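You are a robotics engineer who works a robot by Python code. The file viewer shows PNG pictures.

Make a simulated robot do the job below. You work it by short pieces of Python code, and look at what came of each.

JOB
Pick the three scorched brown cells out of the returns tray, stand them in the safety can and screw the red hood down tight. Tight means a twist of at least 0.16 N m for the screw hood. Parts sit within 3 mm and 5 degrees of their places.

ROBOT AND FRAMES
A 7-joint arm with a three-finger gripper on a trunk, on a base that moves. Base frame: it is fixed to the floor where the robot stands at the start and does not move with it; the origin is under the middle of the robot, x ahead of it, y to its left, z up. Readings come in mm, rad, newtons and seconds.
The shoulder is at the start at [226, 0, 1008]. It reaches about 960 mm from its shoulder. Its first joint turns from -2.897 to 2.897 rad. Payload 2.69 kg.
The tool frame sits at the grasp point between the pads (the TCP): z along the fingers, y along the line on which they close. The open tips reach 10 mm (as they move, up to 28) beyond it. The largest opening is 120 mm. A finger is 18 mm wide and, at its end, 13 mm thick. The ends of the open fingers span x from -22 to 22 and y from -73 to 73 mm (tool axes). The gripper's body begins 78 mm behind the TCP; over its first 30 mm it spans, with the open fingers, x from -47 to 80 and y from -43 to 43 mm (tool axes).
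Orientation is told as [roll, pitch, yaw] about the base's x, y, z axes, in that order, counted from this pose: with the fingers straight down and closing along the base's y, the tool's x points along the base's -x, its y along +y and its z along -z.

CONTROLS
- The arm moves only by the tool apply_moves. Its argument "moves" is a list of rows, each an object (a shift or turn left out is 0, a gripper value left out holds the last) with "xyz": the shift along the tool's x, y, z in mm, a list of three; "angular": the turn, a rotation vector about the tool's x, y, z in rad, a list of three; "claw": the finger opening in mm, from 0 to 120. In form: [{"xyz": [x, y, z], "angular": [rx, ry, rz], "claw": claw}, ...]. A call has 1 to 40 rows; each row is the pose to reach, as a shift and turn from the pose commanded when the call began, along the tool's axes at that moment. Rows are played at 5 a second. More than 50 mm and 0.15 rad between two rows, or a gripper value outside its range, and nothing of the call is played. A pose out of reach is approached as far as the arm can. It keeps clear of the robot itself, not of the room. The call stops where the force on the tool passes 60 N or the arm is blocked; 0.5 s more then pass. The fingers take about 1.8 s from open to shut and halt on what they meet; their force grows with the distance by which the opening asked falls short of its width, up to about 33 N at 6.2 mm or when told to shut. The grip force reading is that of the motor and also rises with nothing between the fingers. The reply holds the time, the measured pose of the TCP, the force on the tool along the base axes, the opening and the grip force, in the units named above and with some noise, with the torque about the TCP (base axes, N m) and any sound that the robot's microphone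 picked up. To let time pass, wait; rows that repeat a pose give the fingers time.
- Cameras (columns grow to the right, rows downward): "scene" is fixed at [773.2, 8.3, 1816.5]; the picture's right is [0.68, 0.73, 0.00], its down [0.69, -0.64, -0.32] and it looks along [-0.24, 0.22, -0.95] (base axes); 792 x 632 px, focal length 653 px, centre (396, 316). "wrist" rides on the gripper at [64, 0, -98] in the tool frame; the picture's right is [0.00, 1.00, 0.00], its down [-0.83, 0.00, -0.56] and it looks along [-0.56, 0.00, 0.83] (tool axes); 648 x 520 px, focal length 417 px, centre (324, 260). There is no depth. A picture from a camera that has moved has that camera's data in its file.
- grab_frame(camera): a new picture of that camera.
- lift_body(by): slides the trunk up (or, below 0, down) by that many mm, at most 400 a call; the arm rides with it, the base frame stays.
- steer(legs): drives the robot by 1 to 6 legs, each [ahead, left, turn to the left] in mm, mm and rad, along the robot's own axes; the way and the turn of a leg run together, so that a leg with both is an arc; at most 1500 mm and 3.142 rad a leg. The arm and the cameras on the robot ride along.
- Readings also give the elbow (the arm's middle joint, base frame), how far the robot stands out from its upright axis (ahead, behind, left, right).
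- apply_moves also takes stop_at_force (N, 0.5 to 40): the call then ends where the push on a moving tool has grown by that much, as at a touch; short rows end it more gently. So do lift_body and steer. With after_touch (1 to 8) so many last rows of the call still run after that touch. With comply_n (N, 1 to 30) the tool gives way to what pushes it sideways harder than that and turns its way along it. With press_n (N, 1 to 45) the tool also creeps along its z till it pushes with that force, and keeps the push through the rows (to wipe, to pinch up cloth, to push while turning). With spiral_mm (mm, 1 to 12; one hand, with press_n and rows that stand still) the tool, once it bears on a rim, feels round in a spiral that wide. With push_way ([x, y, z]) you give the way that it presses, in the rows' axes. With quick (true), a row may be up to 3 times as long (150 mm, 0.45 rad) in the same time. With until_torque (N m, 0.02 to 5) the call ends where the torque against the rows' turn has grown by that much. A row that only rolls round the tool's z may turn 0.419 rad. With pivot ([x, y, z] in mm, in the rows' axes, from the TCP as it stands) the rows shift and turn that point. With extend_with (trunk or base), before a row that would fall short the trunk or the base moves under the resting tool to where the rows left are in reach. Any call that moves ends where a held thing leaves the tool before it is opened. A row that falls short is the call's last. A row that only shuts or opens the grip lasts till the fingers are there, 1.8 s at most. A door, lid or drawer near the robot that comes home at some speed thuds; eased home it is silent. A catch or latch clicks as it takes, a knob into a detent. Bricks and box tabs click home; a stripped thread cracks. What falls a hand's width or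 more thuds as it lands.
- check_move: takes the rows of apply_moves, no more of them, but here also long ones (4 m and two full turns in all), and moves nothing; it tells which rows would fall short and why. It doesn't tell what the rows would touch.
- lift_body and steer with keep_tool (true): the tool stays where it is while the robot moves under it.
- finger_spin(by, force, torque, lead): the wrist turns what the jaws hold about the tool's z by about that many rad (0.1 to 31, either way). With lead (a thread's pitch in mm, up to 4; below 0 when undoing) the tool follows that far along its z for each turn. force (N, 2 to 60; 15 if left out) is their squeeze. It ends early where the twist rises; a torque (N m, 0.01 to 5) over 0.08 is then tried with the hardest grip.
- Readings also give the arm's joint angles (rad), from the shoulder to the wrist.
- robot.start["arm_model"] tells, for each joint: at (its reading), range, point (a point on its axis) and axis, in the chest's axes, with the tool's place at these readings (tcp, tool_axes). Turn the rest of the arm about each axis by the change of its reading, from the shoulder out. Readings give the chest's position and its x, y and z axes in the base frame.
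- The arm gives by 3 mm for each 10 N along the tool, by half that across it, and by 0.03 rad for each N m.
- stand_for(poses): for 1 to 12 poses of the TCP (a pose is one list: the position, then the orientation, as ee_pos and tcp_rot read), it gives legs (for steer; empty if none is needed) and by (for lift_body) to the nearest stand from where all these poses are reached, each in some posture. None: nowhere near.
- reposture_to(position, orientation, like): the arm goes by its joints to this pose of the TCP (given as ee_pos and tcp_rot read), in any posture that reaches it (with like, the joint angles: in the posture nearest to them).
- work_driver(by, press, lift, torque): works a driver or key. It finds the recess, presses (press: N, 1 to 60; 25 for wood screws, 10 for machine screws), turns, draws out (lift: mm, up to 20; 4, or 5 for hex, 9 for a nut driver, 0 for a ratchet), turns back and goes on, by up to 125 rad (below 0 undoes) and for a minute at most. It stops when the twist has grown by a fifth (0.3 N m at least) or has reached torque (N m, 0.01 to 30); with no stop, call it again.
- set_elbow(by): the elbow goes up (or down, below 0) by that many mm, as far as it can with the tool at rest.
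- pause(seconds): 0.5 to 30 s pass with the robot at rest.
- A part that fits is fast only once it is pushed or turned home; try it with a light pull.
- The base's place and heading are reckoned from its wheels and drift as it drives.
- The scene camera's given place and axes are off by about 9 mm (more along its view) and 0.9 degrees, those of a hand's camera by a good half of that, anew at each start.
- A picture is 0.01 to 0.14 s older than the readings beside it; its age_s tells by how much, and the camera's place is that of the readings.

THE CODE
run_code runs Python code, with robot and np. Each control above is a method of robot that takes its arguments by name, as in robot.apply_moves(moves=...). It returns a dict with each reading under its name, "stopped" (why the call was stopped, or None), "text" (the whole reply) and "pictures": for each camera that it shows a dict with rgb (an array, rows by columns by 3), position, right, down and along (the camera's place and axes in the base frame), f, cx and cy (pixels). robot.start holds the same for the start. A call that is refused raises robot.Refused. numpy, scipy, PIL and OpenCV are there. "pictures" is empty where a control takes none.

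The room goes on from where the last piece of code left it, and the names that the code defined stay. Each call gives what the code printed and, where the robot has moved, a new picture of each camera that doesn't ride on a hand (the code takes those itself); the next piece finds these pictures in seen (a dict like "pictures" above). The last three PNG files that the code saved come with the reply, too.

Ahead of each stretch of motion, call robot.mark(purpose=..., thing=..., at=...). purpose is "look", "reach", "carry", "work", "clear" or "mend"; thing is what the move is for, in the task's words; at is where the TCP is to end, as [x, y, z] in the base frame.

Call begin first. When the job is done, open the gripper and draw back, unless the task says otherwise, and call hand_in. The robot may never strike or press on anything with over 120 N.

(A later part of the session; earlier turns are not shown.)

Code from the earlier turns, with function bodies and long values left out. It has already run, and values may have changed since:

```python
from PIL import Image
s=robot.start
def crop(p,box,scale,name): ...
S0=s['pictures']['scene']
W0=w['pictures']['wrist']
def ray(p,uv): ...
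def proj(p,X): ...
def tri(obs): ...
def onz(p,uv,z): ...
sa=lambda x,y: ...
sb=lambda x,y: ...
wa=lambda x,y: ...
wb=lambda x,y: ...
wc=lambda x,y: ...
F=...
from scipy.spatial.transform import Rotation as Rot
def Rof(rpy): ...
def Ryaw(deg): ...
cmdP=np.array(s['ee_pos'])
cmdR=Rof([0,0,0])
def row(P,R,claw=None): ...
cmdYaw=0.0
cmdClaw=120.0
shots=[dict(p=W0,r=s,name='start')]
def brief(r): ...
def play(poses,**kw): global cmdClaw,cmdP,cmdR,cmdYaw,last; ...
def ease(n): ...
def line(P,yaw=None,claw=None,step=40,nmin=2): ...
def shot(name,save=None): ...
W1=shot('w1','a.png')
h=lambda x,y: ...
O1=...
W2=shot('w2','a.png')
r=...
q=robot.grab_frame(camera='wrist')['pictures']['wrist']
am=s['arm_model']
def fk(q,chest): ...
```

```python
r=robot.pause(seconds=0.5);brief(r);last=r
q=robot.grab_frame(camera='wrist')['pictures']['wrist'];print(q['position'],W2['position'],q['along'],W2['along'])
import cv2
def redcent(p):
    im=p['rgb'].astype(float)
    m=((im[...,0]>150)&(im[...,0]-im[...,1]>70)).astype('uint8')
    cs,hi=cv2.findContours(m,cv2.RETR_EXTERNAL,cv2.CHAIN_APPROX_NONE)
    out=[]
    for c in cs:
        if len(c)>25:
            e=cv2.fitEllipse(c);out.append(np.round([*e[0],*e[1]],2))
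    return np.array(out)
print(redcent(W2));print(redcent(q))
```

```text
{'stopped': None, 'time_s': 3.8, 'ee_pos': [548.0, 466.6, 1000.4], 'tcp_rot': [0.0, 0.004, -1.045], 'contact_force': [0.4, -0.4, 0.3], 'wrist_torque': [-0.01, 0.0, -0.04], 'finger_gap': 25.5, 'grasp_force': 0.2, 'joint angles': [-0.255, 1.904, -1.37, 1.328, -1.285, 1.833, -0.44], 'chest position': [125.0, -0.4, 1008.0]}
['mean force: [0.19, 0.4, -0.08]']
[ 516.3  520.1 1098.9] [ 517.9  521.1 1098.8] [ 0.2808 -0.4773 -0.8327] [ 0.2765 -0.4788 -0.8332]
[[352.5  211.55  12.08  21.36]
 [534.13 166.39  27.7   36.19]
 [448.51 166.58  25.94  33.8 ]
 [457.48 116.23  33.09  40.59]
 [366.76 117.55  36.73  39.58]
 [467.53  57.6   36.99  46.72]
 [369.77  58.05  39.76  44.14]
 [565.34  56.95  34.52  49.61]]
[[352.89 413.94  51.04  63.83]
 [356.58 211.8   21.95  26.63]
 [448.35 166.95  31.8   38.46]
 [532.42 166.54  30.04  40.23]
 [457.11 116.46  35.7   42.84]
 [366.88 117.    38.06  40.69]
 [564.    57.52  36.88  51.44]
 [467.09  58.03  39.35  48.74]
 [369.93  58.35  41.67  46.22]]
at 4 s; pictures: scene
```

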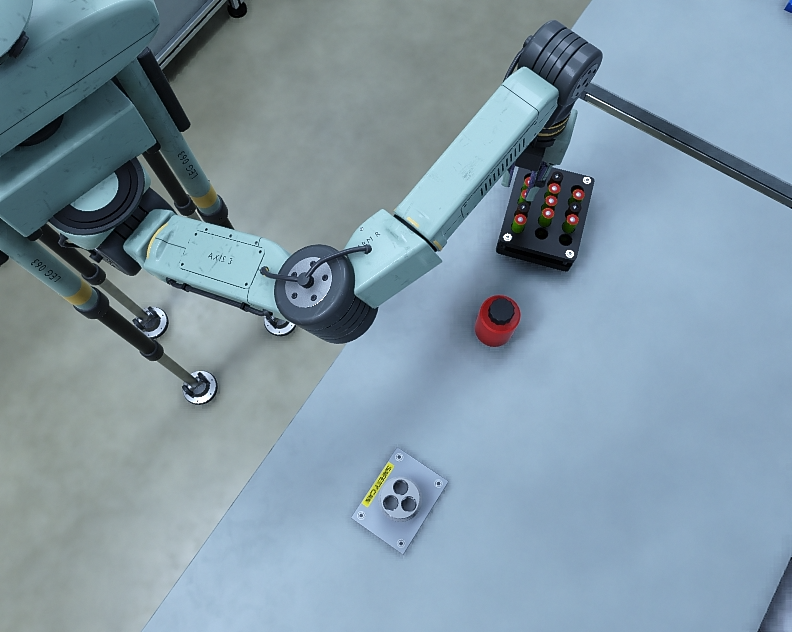

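```python
from scipy.optimize import least_squares
from scipy import ndimage as ndi
W2b=q;shots.append(dict(p=q,r=last,name='w2b'))
def button(p,uv,rad):
    im=p['rgb'].astype(float);x0,y0=int(uv[0]-rad),int(uv[1]-rad);n=int(2*rad)+1
    if x0<0 or y0<0 or x0+n>im.shape[1] or y0+n>im.shape[0]:return uv
    sub=cv2.resize(im[y0:y0+n,x0:x0+n],None,fx=8,fy=8,interpolation=cv2.INTER_CUBIC)
    b=(sub[...,2]+sub[...,1])/2;c=(int((uv[1]-y0)*8),int((uv[0]-x0)*8))
    lab,_=ndi.label(b>0.62*b[c]);m=lab==lab[c];cy,cx=ndi.center_of_mass(m)
    o=(x0+(cx+.5)/8,y0+(cy+.5)/8)
    return o if np.hypot(o[0]-uv[0],o[1]-uv[1])<1.5 else uv
O2={'g03':h(740,119),'g02':h(735,236),'g13':h(936,118),'g12':h(916,235),'g11':h(898,336),'g23':h(1131,117),'bC':h(1097,234),'g21':h(1067,336),'g00':h(724,426),'ts0':h(674,455),'ts1':h(1025,453),'knob':h(727,876)}
OS={k:v[0] for k,v in F.items()};OS['bB']=sa(542,217);OS['ts2']=sa(329,142);OS['knob']=(465+448/12,285+293/12)
O0={k:v[1] for k,v in F.items()}
for O,p,rad in((O0,W0,7),(O1,W1,12),(O2,W2,16)):
    for k in O:
        if k[0]=='g':O[k]=button(p,O[k],rad)
shots[0]['obs']=O0;shots[1]['obs']=O1;shots[2]['obs']=O2
shots[2]['r']=dict(shots[2]['r']);shots[2]['r']['ee_pos']=[548.05,466.7,1000.15];shots[2]['r']['tcp_rot']=[-0.002,0.003,-1.046]
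a_=np.array([-0.5555,0,0.8315]);a_/=np.linalg.norm(a_);C0=np.stack([[0,1,0],np.cross(a_,[0,1,0]),a_],1);T0=np.array([64,0,-98.])
def mkcam(pos,M,p): return dict(position=pos,right=M[:,0],down=M[:,1],along=M[:,2],f=p['f'],cx=p['cx'],cy=p['cy'],rgb=p['rgb'])
def Mof(p): return Rot.from_matrix(np.stack([p['right'],p['down'],p['along']],1)).as_matrix()
toolobs=[]
PT={}
def BA(verbose=True):
    global PT,mountT,mountC,Scam,toolcam
    sh=[x for x in shots if 'obs' in x]
    names=sorted({k for x in sh for k in x['obs']})
    X0=[];nm=[]
    for k in names:
        ob=[(x['p'],x['obs'][k]) for x in sh if k in x['obs']]
        if len(ob)<2 and k in OS:ob.append((S0,OS[k]))
        if len(ob)>=2:nm.append(k);X0.append(PT.get(k,tri(ob)[0]))
    def unpack(v):
        T=T0+v[:3];C=Rot.from_rotvec(v[3:6]).as_matrix()@C0
        sc=mkcam(S0['position']+v[6:9],Rot.from_rotvec(v[9:12]).as_matrix()@Mof(S0),S0)
        cams=[]
        for i,x in enumerate(sh):
            d=v[12+6*i:18+6*i];R=Rot.from_rotvec(d[3:]).as_matrix()@Rof(x['r']['tcp_rot']);P=np.array(x['r']['ee_pos'])+d[:3]
            cams.append((mkcam(P+R@T,R@C,x['p']),P,R))
        return T,C,sc,cams,dict(zip(nm,v[12+6*len(sh):].reshape(-1,3)))
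    def res(v):
        T,C,sc,cams,X=unpack(v)
        o=[v[:3]/3,v[3:6]/0.006,v[6:9]/8,v[9:12]/0.012]
        for i,x in enumerate(sh):
            d=v[12+6*i:18+6*i];o+=[d[:3]/0.4,d[3:]/0.002]
            for k,uv in x['obs'].items():
                if k in X:o.append((proj(cams[i][0],X[k])-uv)/(0.25 if k[0]=='g' else 0.6))
        for k,uv in OS.items():
            if k in X:o.append((proj(sc,X[k])-uv)/0.35)
        tc=mkcam(T,C,W0)
        for Xt,uv,sg in toolobs:o.append((proj(tc,Xt)-uv)/np.array(sg))
        for grp in('g','ts','cs','h'):
            z=np.array([X[k][2] for k in X if k.startswith(grp)])
            if len(z):o.append((z-z.mean())/0.15)
        return np.concatenate(o)
    v0=np.r_[np.zeros(12+6*len(sh)),np.ravel(X0)]
    f=least_squares(res,v0,x_scale='jac',loss='soft_l1',f_scale=2)
    mountT,mountC,Scam,cams,PT=unpack(f.x);toolcam=mkcam(mountT,mountC,W0)
    sd=np.sqrt(np.diag(np.linalg.inv(f.jac.T@f.jac)))
    for x,c in zip(sh,cams):x['cam'],x['P'],x['R']=c
    if verbose:
        print('cost',f.cost,len(f.fun)-len(v0));print('mount',f.x[:3].round(2),f.x[3:6].round(4),'sd',sd[:6].round(4));print('scene',f.x[6:9].round(1),f.x[9:12].round(4))
        for i,x in enumerate(sh):print(x['name'],f.x[12+6*i:15+6*i].round(2),f.x[15+6*i:18+6*i].round(4))
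        for i,k in enumerate(nm):print(k,PT[k].round(1),sd[12+6*len(sh)+3*i:][:3].round(1))
np.set_printoptions(suppress=True)
BA()
crop(W2,(230,130,440,370),5,'a.png')
crop(W0,(0,190,160,390),5,'b.png')
crop(W0,(488,150,648,420),4,'c.png')
```

```text
cost 13.407597477202376 86
mount [ 0.8  -0.24  0.92] [-0.0071 -0.0061  0.001 ] sd [2.1717 1.7916 2.9395 0.0028 0.0026 0.0045]
scene [12.8 -8.3  7.1] [-0.0075 -0.0018 -0.0044]
start [ 0.24 -0.1  -0.15] [ 0.0009  0.0003 -0.0003]
w1 [-0.58  0.64  0.28] [-0.0002 -0.0004  0.0012]
w2 [ 0.22 -0.43 -0.13] [-0.0005 -0.0001 -0.0009]
bA [568.2 470.3 916.5] [1.6 2.  3.4]
bB [567.2 547.8 916.9] [1.9 2.4 3.5]
bC [623.4 528.2 916.8] [1.9 2.3 3.4]
cs0 [708.6  73.5 850.7] [1.7 1.4 3.9]
cs1 [774.9  88.8 850.7] [2.  1.5 3.9]
cs2 [731.1 -22.3 850.7] [2.  1.8 3.9]
g00 [579.6 450.6 917.3] [1.5 1.8 3.4]
g02 [557.  489.5 917.4] [1.6 2.  3.4]
g03 [545.6 509.  917.4] [1.7 2.2 3.4]
g11 [601.4 489.3 917.3] [1.6 2.1 3.4]
g12 [590.1 508.8 917.3] [1.7 2.2 3.4]
g13 [578.8 528.2 917.4] [1.8 2.3 3.4]
g21 [634.6 508.6 917.3] [1.8 2.2 3.4]
g23 [612.  547.6 917.4] [1.9 2.4 3.4]
h0 [742.9  44.  887.5] [1.9 1.5 3.8]
h1 [766.8  36.9 887.5] [2.  1.6 3.8]
h2 [748.6  19.9 887.5] [2.  1.6 3.8]
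knob [664.5 318.1 934.8] [1.3 1.3 3.4]
ts0 [581.2 425.8 891.8] [1.4 1.7 3.5]
ts1 [667.1 475.4 891.8] [1.8 2.1 3.5]
ts2 [513.6 542.3 891.8] [1.9 2.4 3.5]
at 4 s; pictures: a.png, b.png, c.png
```

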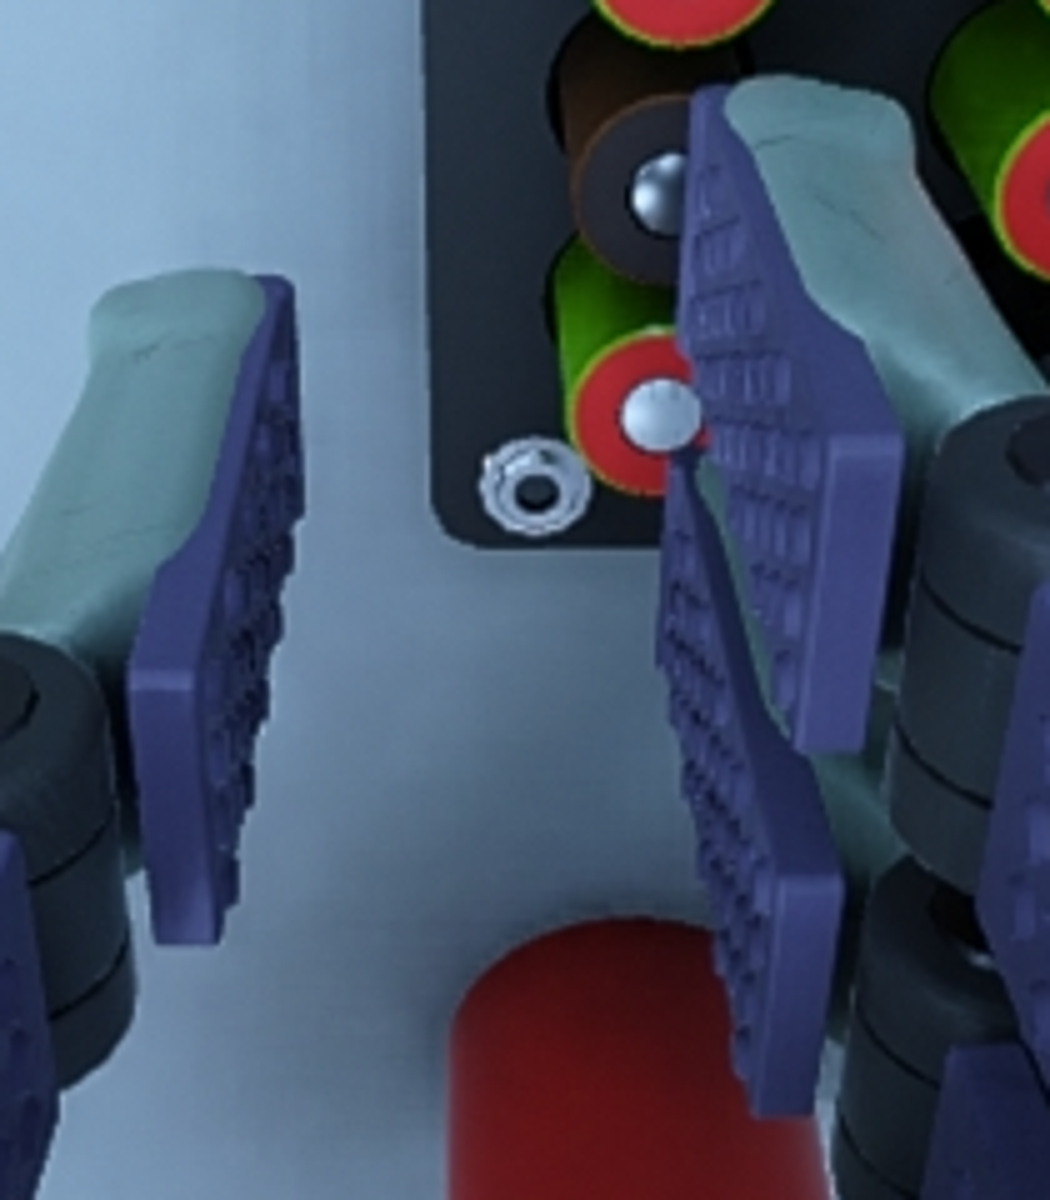

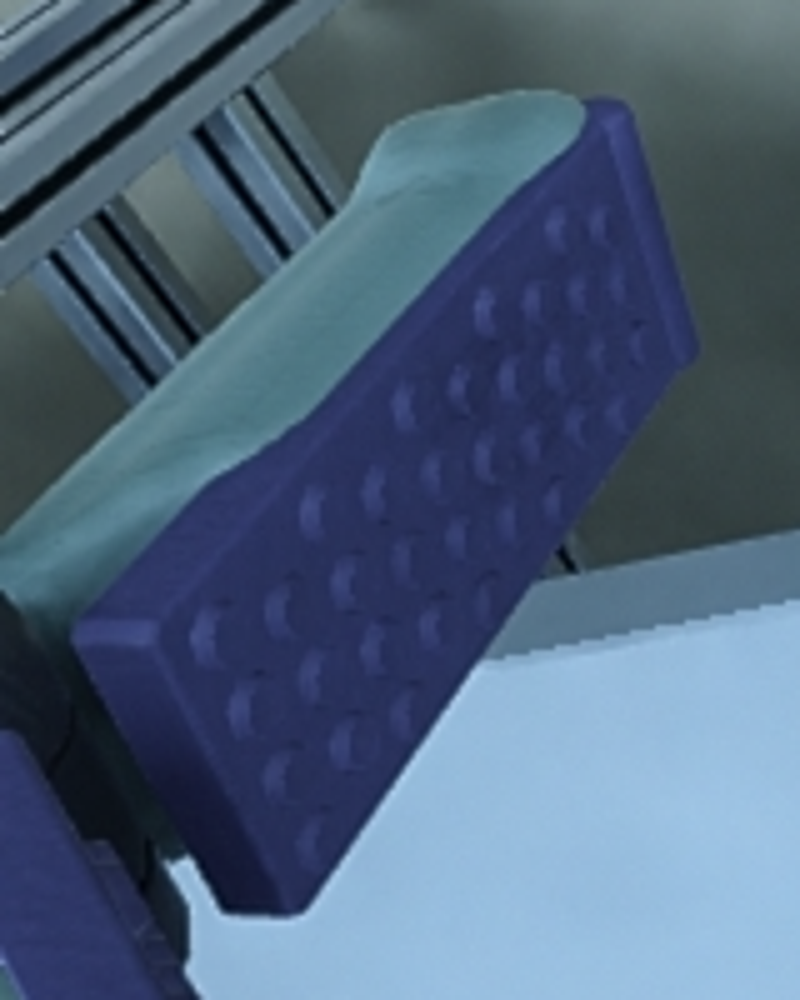

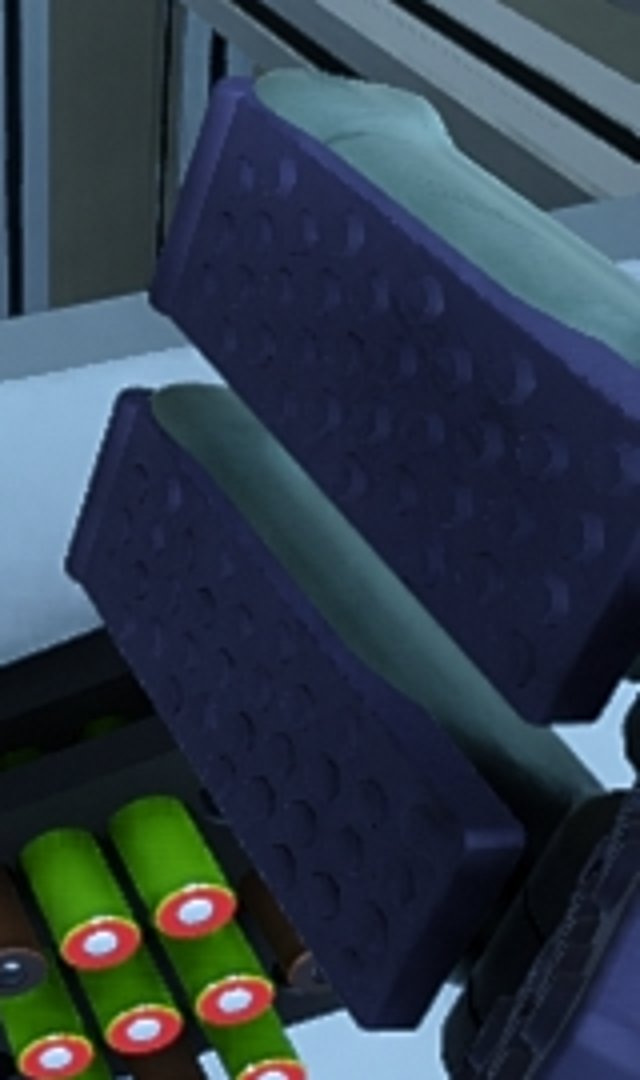

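```python
L=lambda x,y:(x/5,190+y/5);Rr=lambda x,y:(488+x/4,150+y/4);Cc=lambda x,y:(230+x/5,130+y/5)
op=[((9,-60),L(632,98)),((-9,-60),L(701,362)),((22,60),Rr(216,76)),((4,60),Rr(147,305)),((-4,60),Rr(120,389)),((-22,60),Rr(63,574))]
opb=[((9,-60),L(158,634)),((-9,-60),L(303,915)),((4,60),Rr(533,723)),((-4,60),Rr(466,842)),((-22,60),Rr(362,1029))]
cl=[((9,-12.75),Cc(294,276)),((-9,-12.75),Cc(305,515)),((22,12.75),Cc(693,86)),((4,12.75),Cc(676,345)),((-4,12.75),Cc(670,448)),((-22,12.75),Cc(657,662))]
clb=[((9,-12.75),Cc(197,679)),((-9,-12.75),Cc(219,944)),((22,12.75),Cc(830,446)),((4,12.75),Cc(797,752)),((-4,12.75),Cc(778,883)),((-22,12.75),Cc(753,1116))]
for grp in(op,opb,cl,clb):
    for (x,y),uv in grp:
        o,d=ray(toolcam,uv);print((x,y),'on y:',(o+d*(y-o[1])/d[1]).round(1),'on x:',(o+d*(x-o[0])/d[0]).round(1))
    print()
```

```text
(9, -60) on y: [  6.1 -60.   17.7] on x: [  9. -57.  12.]
(-9, -60) on y: [-12.7 -60.   16.5] on x: [ -9.  -57.1  11.1]
(22, 60) on y: [21.5 60.  10.7] on x: [22.  59.3  9.5]
(4, 60) on y: [ 3.7 60.  10.5] on x: [ 4.  59.7 10. ]
(-4, 60) on y: [-3.7 60.  10.6] on x: [-4.  60.2 11. ]
(-22, 60) on y: [-21.9  60.   10.7] on x: [-22.   60.1  10.8]

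(9, -60) on y: [  7.1 -60.  -32.2] on x: [  9.  -58.  -34.3]
(-9, -60) on y: [ -9.9 -60.  -32.3] on x: [ -9.  -59.3 -33. ]
(4, 60) on y: [  5.9  60.  -36. ] on x: [  4.   61.9 -34. ]
(-4, 60) on y: [ -2.9  60.  -35.8] on x: [ -4.   61.  -34.8]
(-22, 60) on y: [-18.9  60.  -35.7] on x: [-22.   62.2 -33.5]

(9, -12.75) on y: [ -1.1 -12.8  51.5] on x: [  9.  -10.8  28.8]
(-9, -12.75) on y: [-21.5 -12.8  50.1] on x: [ -9.  -10.9  28.9]
(22, 12.75) on y: [26.3 12.8 14.8] on x: [22.  14.2 27.4]
(4, 12.75) on y: [10.4 12.8 15.6] on x: [ 4.  14.3 28.7]
(-4, 12.75) on y: [ 3.5 12.7 15.5] on x: [-4.  14.3 29.2]
(-22, 12.75) on y: [-12.5  12.8  15.6] on x: [-22.   14.3  29.4]

(9, -12.75) on y: [  7.9 -12.8 -15.3] on x: [  9.  -12.5 -17. ]
(-9, -12.75) on y: [ -8.4 -12.8 -16. ] on x: [ -9.  -12.9 -15.4]
(22, 12.75) on y: [ 29.9  12.8 -32.9] on x: [ 22.   15.7 -18.4]
(4, 12.75) on y: [ 16.6  12.8 -33. ] on x: [  4.   16.1 -16.2]
(-4, 12.75) on y: [  9.2  12.8 -32. ] on x: [ -4.   15.8 -16.6]
(-22, 12.75) on y: [ -4.4  12.8 -32. ] on x: [-22.   16.1 -15.4]
at 4 s; pictures: none, as the robot has not moved
```

```python
toolobs=[((x,y,10),uv,(1.2,1.2)) for (x,y),uv in op]+[((x,y,28),uv,(0.8,1.5)) for (x,y),uv in cl]+[((x,y*14.3/12.75,-16.7),uv,(0.8,4)) for (x,y),uv in clb]
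BA()
from PIL import ImageDraw
def overlay(cam,box,scale,curves,name):
    im=Image.fromarray(cam['rgb']).crop(box);im=im.resize((im.width*scale,im.height*scale),Image.BICUBIC);d=ImageDraw.Draw(im)
    for c in curves:
        uv=(proj(cam,c)-box[:2])*scale
        for u,v in uv.reshape(-1,2):d.ellipse([u-1,v-1,u+1,v+1],fill=(255,255,0))
    im.save(name)
def circ(c,r,z=None,n=48):
    t=np.linspace(0,2*np.pi,n,endpoint=False);z=c[2] if z is None else z
    return np.stack([c[0]+r*np.cos(t),c[1]+r*np.sin(t),z+0*t],1)
zc=PT['g02'][2];zt=PT['ts0'][2]
e=PT['g03']+(PT['g03']-PT['g02'])
overlay(shots[1]['cam'],(440,40,648,260),5,[circ(PT[k],9,zc-1) for k in('g02','g03','bB','bA')]+[circ(e,10,zt-1),circ(PT['bB'],10,zt-1)],'a.png')
cc=(PT['h0']+PT['h1']+PT['h2'])/3;print(cc)
overlay(Scam,(370,465,435,530),14,[circ(PT[k],10) for k in('h0','h1','h2')]+[circ(cc,27)],'b.png')
overlay(shots[2]['cam'],(300,300,420,470),6,[circ(PT['knob'],18),circ(PT['knob'],30,PT['knob'][2]-24),circ(PT['knob'],30,846)],'c.png')
```

```text
cost 31.960337851668008 122
mount [ 1.97 -2.66 -2.15] [-0.0092 -0.0055 -0.0047] sd [0.3325 0.2881 0.3508 0.002  0.0024 0.0019]
scene [13.3 -8.8  9.5] [-0.0055 -0.002   0.001 ]
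start [ 0.2  -0.07 -0.15] [ 0.0004  0.0001 -0.    ]
w1 [-0.53  0.71  0.25] [-0.0002 -0.0003  0.0011]
w2 [ 0.23 -0.53 -0.11] [-0.0005  0.0002 -0.0009]
bA [566.1 470.5 919.4] [0.7 0.6 0.9]
bB [564.7 548.2 919.9] [0.7 0.7 1.1]
bC [621.1 528.8 919.9] [0.8 0.6 0.9]
cs0 [708.7  74.5 853. ] [1.4 1.2 1.6]
cs1 [775.   90.2 853. ] [1.6 1.2 1.6]
cs2 [731.8 -21.2 853. ] [1.7 1.5 1.6]
g00 [577.6 450.9 920.3] [0.5 0.5 0.7]
g02 [554.8 489.7 920.3] [0.5 0.5 0.7]
g03 [543.3 509.1 920.4] [0.5 0.5 0.7]
g11 [599.3 489.8 920.3] [0.6 0.5 0.7]
g12 [587.8 509.2 920.3] [0.6 0.5 0.8]
g13 [576.4 528.6 920.4] [0.6 0.6 0.8]
g21 [632.4 509.3 920.3] [0.7 0.6 0.8]
g23 [609.5 548.2 920.4] [0.7 0.6 0.8]
h0 [743.3  45.1 889.8] [1.6 1.2 1.6]
h1 [767.1  38.1 889.8] [1.7 1.3 1.6]
h2 [749.   21.  889.8] [1.6 1.3 1.6]
knob [663.4 318.8 937.6] [0.8 0.7 0.9]
ts0 [579.4 426.1 894.7] [0.6 0.6 0.9]
ts1 [665.1 476.3 894.7] [0.8 0.7 0.9]
ts2 [511.1 542.4 894.7] [0.6 0.7 0.9]
[753.14795249  34.77034267 889.75915538]
at 4 s; pictures: a.png, b.png, c.png
```

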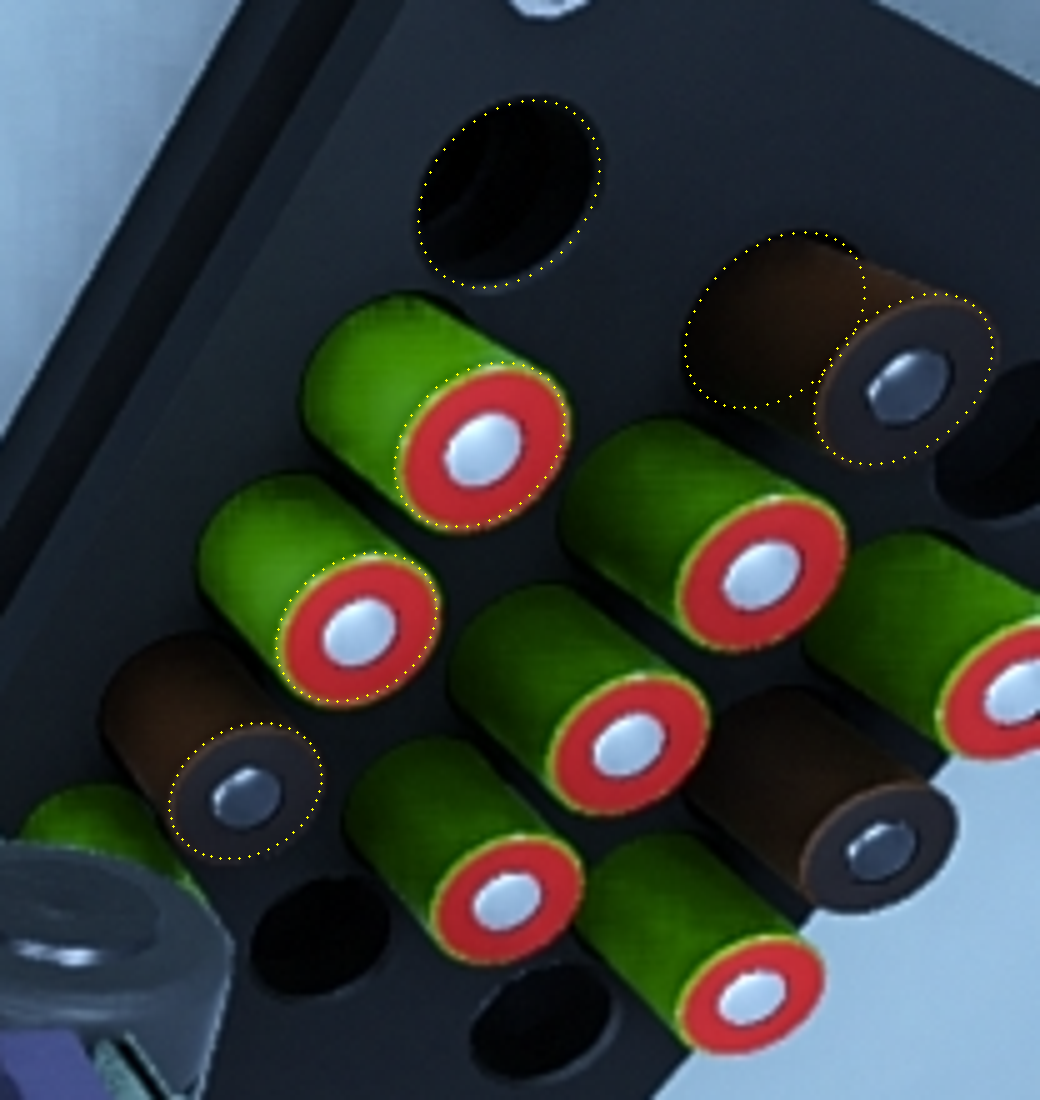

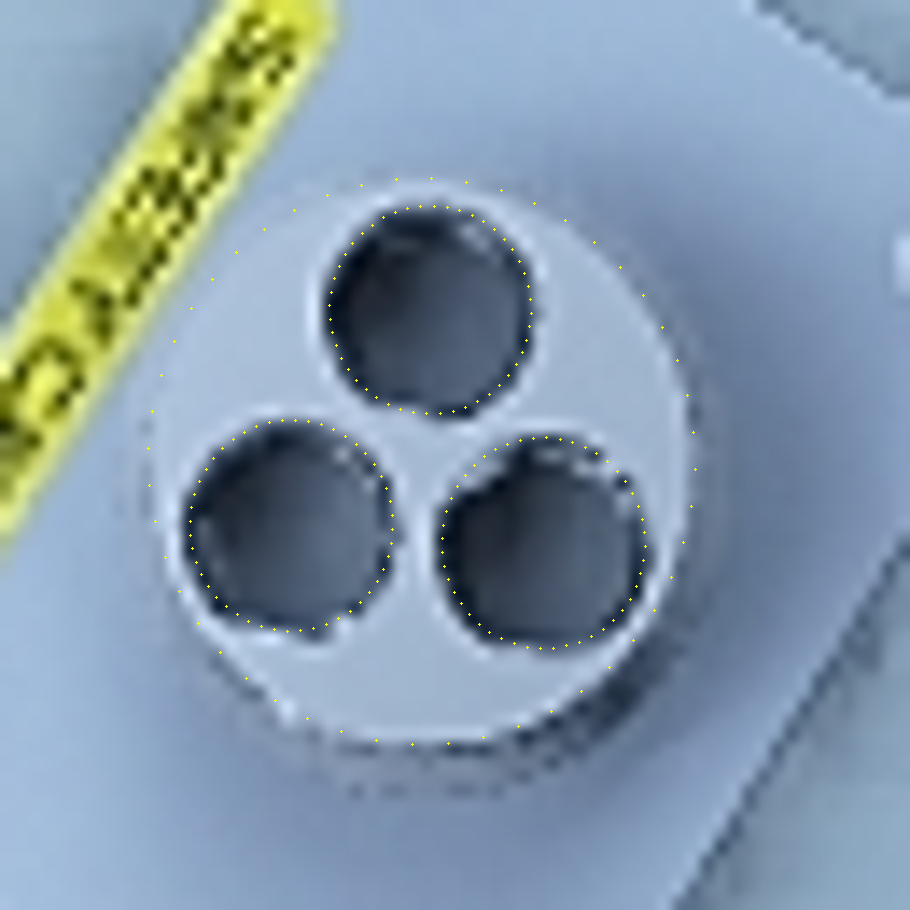

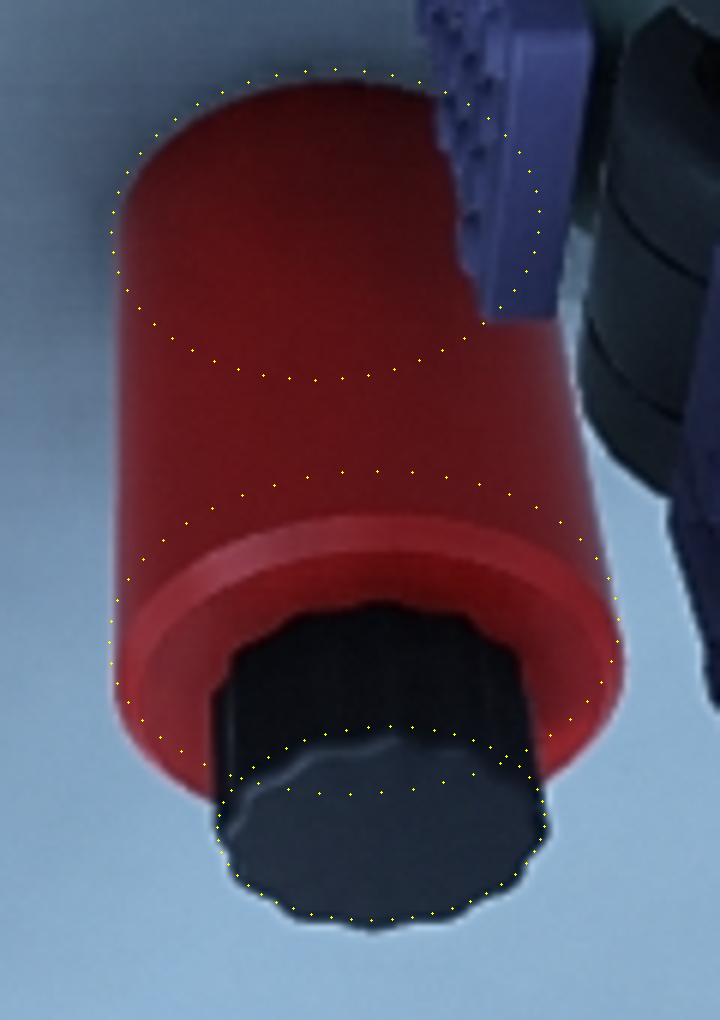

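```python
YAW=-59.5;ty=Ryaw(YAW)[:,1];tx=Ryaw(YAW)[:,0]
robot.mark(purpose='reach',thing='first scorched brown cell',at=[566.6,470.7,932])
r=play(line([566.6,471.7,966],YAW,step=20))
W3=shot('w3','a.png')
```

```text
{'stopped': None, 'time_s': 5.0, 'ee_pos': [568.7, 470.3, 965.3], 'tcp_rot': [-0.002, 0.003, -1.038], 'contact_force': [0.3, 0.2, 0.7], 'wrist_torque': [0.01, 0.02, 0.0], 'finger_gap': 25.5, 'grasp_force': 0.1, 'joint angles': [-0.251, 1.855, -1.412, 1.316, -1.328, 1.789, -0.487], 'chest position': [125.0, -0.4, 1008.0]}
["joints allow a turn about the tool's z of: [3.491, -2.443]"]
at 5 s; pictures: scene, a.png
```

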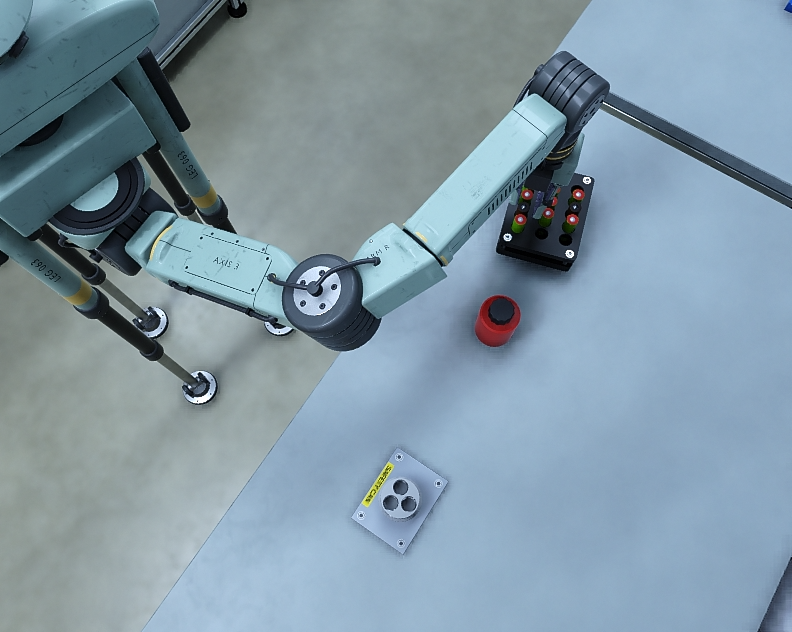

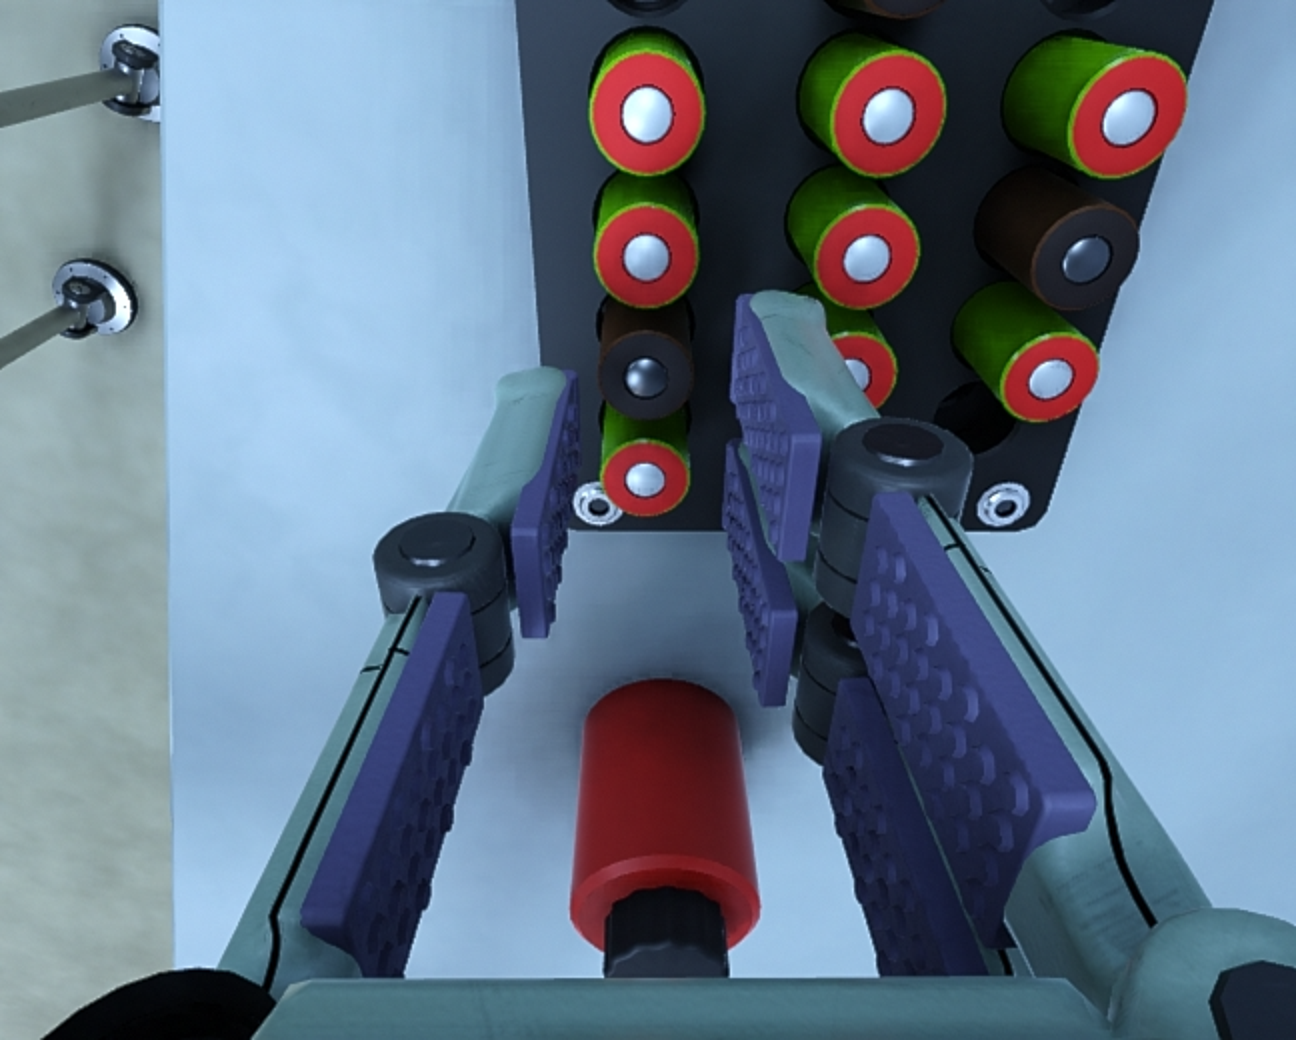

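```python
def addobs(sh,O,rad=18):
    for k in O:
        if k[0]=='g':O[k]=button(sh['p'],O[k],rad)
    sh['obs']=O
addobs(shots[-1],{'g03':h(647,115),'g02':h(646,257),'bA':h(646,377),'g00':h(645,480),'g13':h(889,116),'g12':h(867,258),'g23':h(1129,117),'bC':h(1087,259),'g21':h(1050,378),'ts0':h(598,503),'ts1':h(1004,504)})
BA()
def intool(sh,X):return (sh['R'].T@(X-sh['P'])).round(2)
for k in('g02','bA','g00'):print(k,intool(shots[-1],PT[k]))
print(shots[-1]['P'])
```

```text
cost 36.06638483396441 144
mount [ 2.04 -2.56 -2.14] [-0.0089 -0.0059 -0.0037] sd [0.3181 0.2719 0.3442 0.0019 0.0022 0.0018]
scene [13.4 -9.6 10.1] [-0.0059 -0.0019 -0.0006]
start [ 0.16 -0.11 -0.17] [ 0.0001  0.0004 -0.0005]
w1 [-0.3   0.51  0.25] [-0.0003 -0.0004  0.0006]
w2 [ 0.68 -0.76 -0.25] [-0.0008 -0.0001 -0.0017]
w3 [-0.49  0.27  0.14] [0.0003 0.     0.0009]
bA [566.8 469.9 919.3] [0.5 0.4 0.7]
bB [565.4 547.9 919.5] [0.7 0.6 1. ]
bC [621.9 528.5 919.5] [0.7 0.5 0.8]
cs0 [708.8  73.5 853. ] [1.3 1.1 1.4]
cs1 [775.1  89.1 853. ] [1.5 1.1 1.4]
cs2 [731.7 -22.3 853. ] [1.6 1.4 1.4]
g00 [578.2 450.5 920. ] [0.4 0.4 0.6]
g02 [555.3 489.4 920. ] [0.4 0.4 0.6]
g03 [543.9 508.9 920. ] [0.4 0.4 0.6]
g11 [599.9 489.4 920. ] [0.5 0.4 0.6]
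g12 [588.5 508.8 920. ] [0.5 0.4 0.6]
g13 [577.  528.3 920. ] [0.5 0.4 0.6]
g21 [633.1 508.8 920. ] [0.6 0.4 0.6]
g23 [610.2 547.8 920. ] [0.6 0.5 0.6]
h0 [743.3  44.1 889.7] [1.5 1.2 1.4]
h1 [767.2  37.  889.7] [1.5 1.2 1.4]
h2 [749.   19.9 889.7] [1.5 1.2 1.4]
knob [663.8 318.1 937.4] [0.8 0.6 0.8]
ts0 [579.8 425.7 894.3] [0.5 0.5 0.7]
ts1 [665.8 475.8 894.3] [0.7 0.5 0.7]
ts2 [511.7 542.2 894.3] [0.5 0.5 0.7]
g02 [22.62 -1.44 45.55]
bA [ 0.03 -1.44 46.13]
g00 [-22.49  -1.56  45.41]
[568.21289588 470.56819375 965.44433537]
at 5 s; pictures: none, as the robot has not moved
```

```python
def locate(p,names,rad=18):
    # TCP position from the green cells' buttons in a wrist picture
    R=Rof(last['tcp_rot']);P=np.array(last['ee_pos'])
    cam=mkcam(P+R@mountT,R@mountC,p);out={}
    for k in names:
        uv=proj(cam,PT[k])
        im=p['rgb'].astype(float);x0,y0=int(uv[0]-26),int(uv[1]-26)
        if x0<0 or y0<0 or x0+53>648:continue
        sub=cv2.resize(im[y0:y0+53,x0:x0+53],None,fx=4,fy=4,interpolation=cv2.INTER_CUBIC);b=(sub[...,1]+sub[...,2])/2
        lab,_=ndi.label(b>0.62*b[106,106]);cy,cx=ndi.center_of_mass(lab==lab[106,106]);o=(x0+(cx+.5)/4,y0+(cy+.5)/4)
        X=onz(cam,o,PT[k][2]);out[k]=o
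        print(k,'tool',(R.T@(X-P)).round(2),'err',(X-PT[k]).round(2))
    return out
r=play(line(cmdP-0.8*ty+[0,0,-33],step=12),stop_at_force=6)
W4=shot('w4','a.png');o4=locate(W4,['g02','g03','g00','g13'])
```

```text
{'stopped': None, 'time_s': 6.8, 'ee_pos': [565.1, 470.6, 932.0], 'tcp_rot': [-0.002, 0.003, -1.038], 'contact_force': [-0.1, -0.4, -0.4], 'wrist_torque': [0.01, -0.02, 0.0], 'finger_gap': 25.5, 'grasp_force': 0.1, 'joint angles': [-0.237, 1.813, -1.44, 1.367, -1.354, 1.742, -0.466], 'chest position': [125.0, -0.4, 1008.0]}
["joints allow a turn about the tool's z of: [3.491, -2.443]"]
g02 tool [21.65 -0.46 12.1 ] err [-1.65 -0.36  0.  ]
g03 tool [44.1  -0.41 12.12] err [-1.59 -0.46  0.  ]
g00 tool [-23.3   -0.59  11.96] err [-1.78 -0.25  0.  ]
g13 tool [43.98 37.87 12.04] err [-1.71 -0.56  0.  ]
at 7 s; pictures: scene, a.png
```

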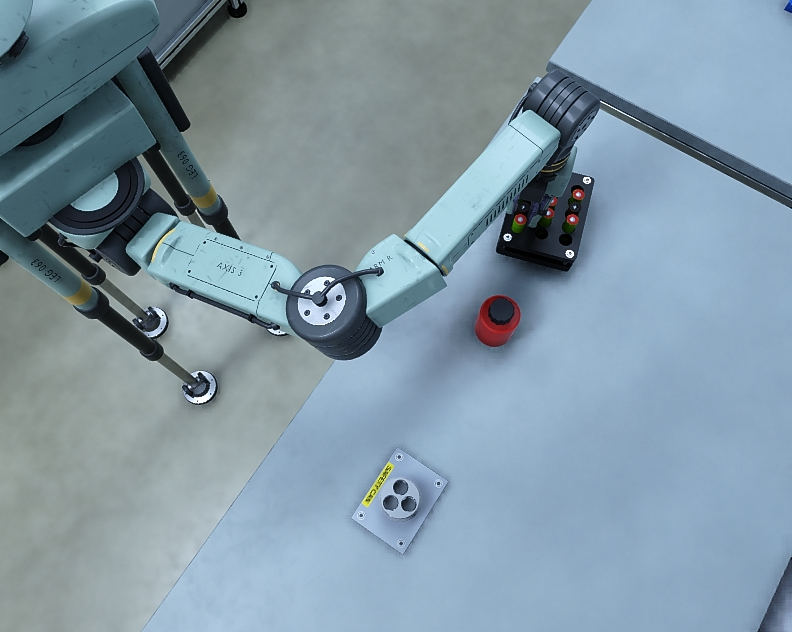

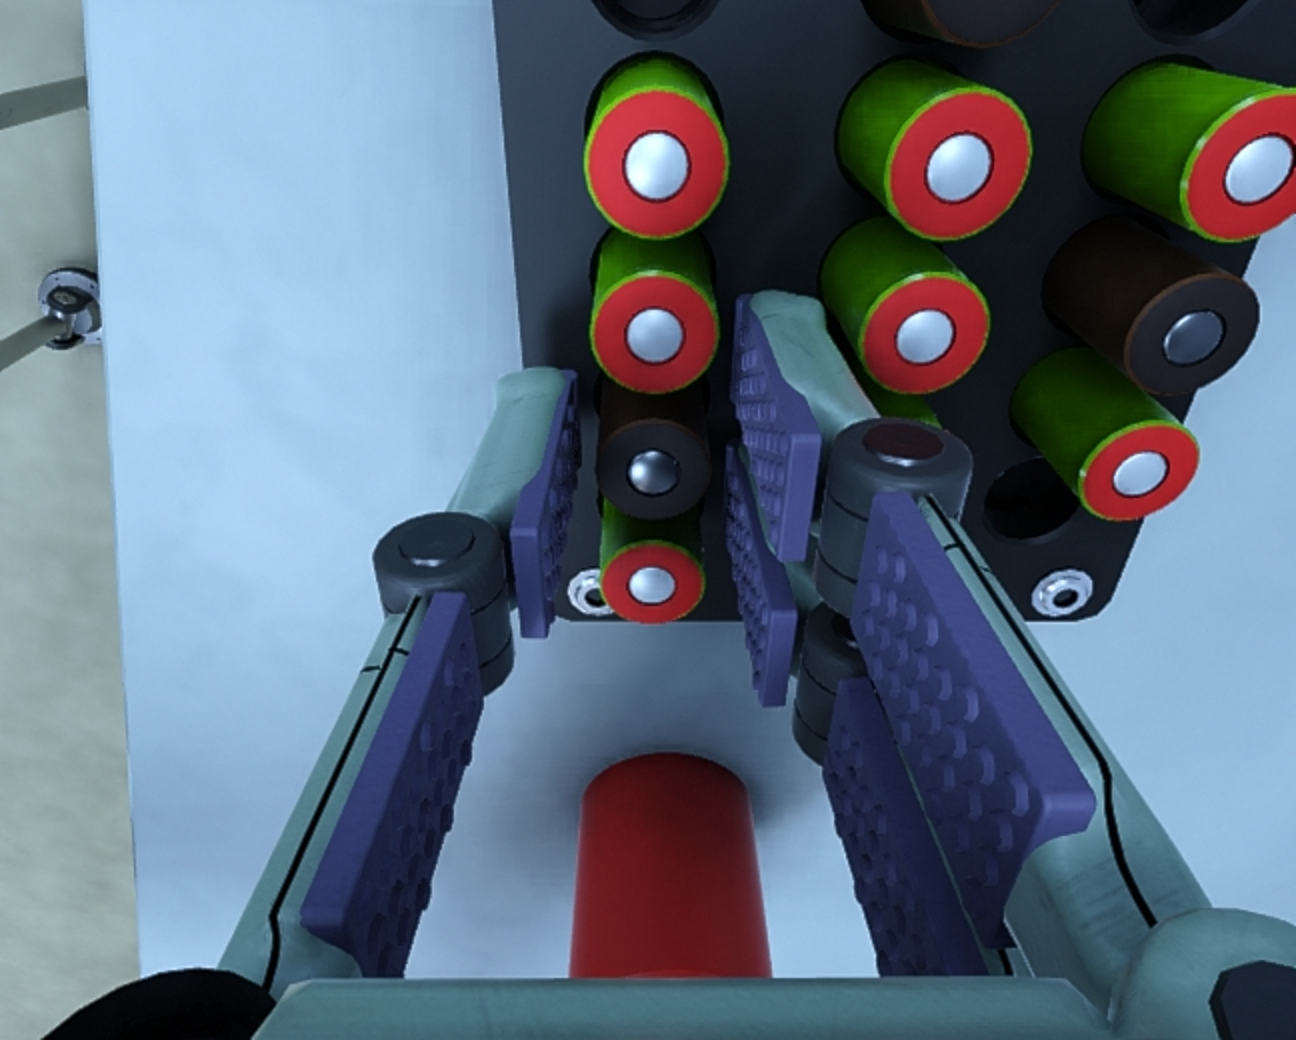

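```python
r=play([(cmdP,YAW,15)])
W5=shot('w5');crop(W5,(240,110,420,340),5,'a.png');o5=locate(W5,['g02','g03','g00','g13'])
```

```text
{'stopped': None, 'time_s': 7.3, 'ee_pos': [565.1, 470.6, 931.9], 'tcp_rot': [-0.002, 0.003, -1.038], 'contact_force': [0.7, 0.2, 0.0], 'wrist_torque': [0.01, 0.0, 0.0], 'finger_gap': 17.6, 'grasp_force': 7.8, 'joint angles': [-0.237, 1.813, -1.442, 1.367, -1.354, 1.742, -0.466], 'chest position': [125.0, -0.4, 1008.0]}
['mean force: [0.52, 0.25, 0.05]', "joints allow a turn about the tool's z of: [3.491, -2.443]"]
g02 tool [21.65 -0.99 12.  ] err [-2.11 -0.63  0.  ]
g03 tool [44.09 -0.47 12.02] err [-1.64 -0.5   0.  ]
g00 tool [-23.31  -0.7   11.87] err [-1.87 -0.32  0.  ]
g13 tool [43.98 37.82 11.94] err [-1.75 -0.58  0.  ]
at 7 s; pictures: scene, a.png
```

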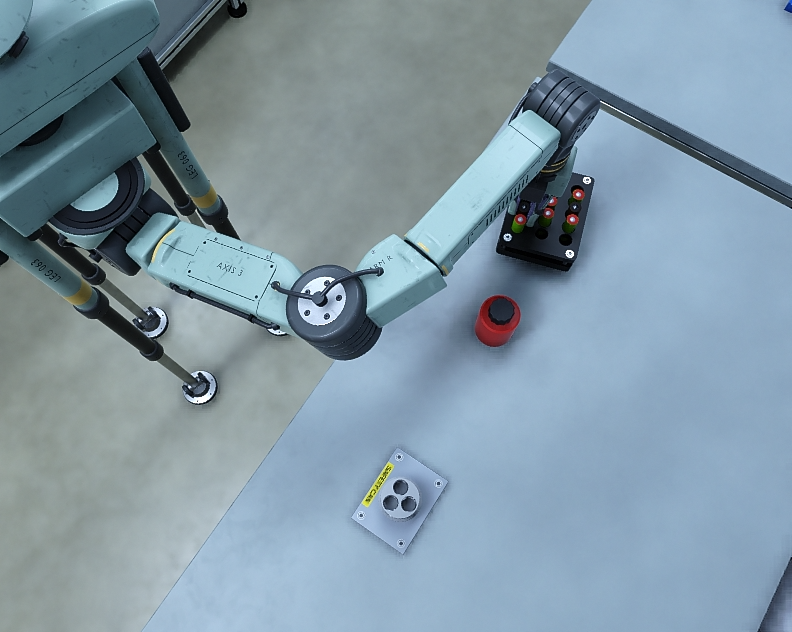

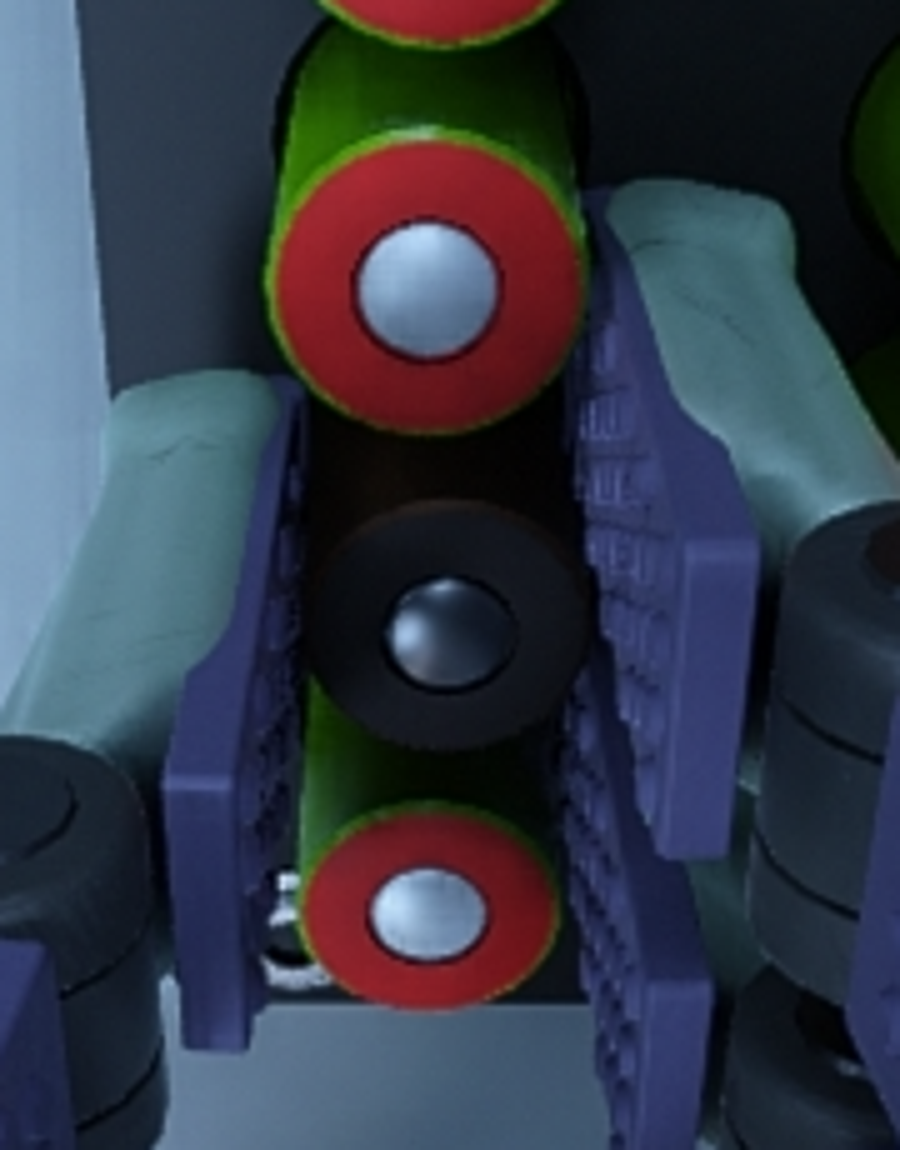

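```python
robot.mark(purpose='carry',thing='first scorched brown cell',at=[749,20,932])
r=play([(cmdP+[0,0,d],YAW,None) for d in(2,6,12,19,28,39,51,62,70)])
W6=shot('w6','a.png');o6=locate(W6,['g02','g03','g13'])
```

```text
{'stopped': None, 'time_s': 9.5, 'ee_pos': [566.2, 470.5, 1002.6], 'tcp_rot': [-0.002, 0.003, -1.038], 'contact_force': [0.7, 0.0, -0.7], 'wrist_torque': [0.01, -0.01, -0.01], 'finger_gap': 17.6, 'grasp_force': 8.5, 'joint angles': [-0.274, 1.906, -1.388, 1.255, -1.295, 1.84, -0.508], 'chest position': [125.0, -0.4, 1008.0]}
["joints allow a turn about the tool's z of: [3.491, -2.443]"]
g02 tool [21.96  0.47 82.7 ] err [-0.13  0.4   0.  ]
g03 tool [44.5   0.45 82.72] err [-0.19  0.33  0.  ]
g13 tool [44.39 38.82 82.64] err [-0.23  0.28  0.  ]
at 10 s; pictures: scene, a.png
```

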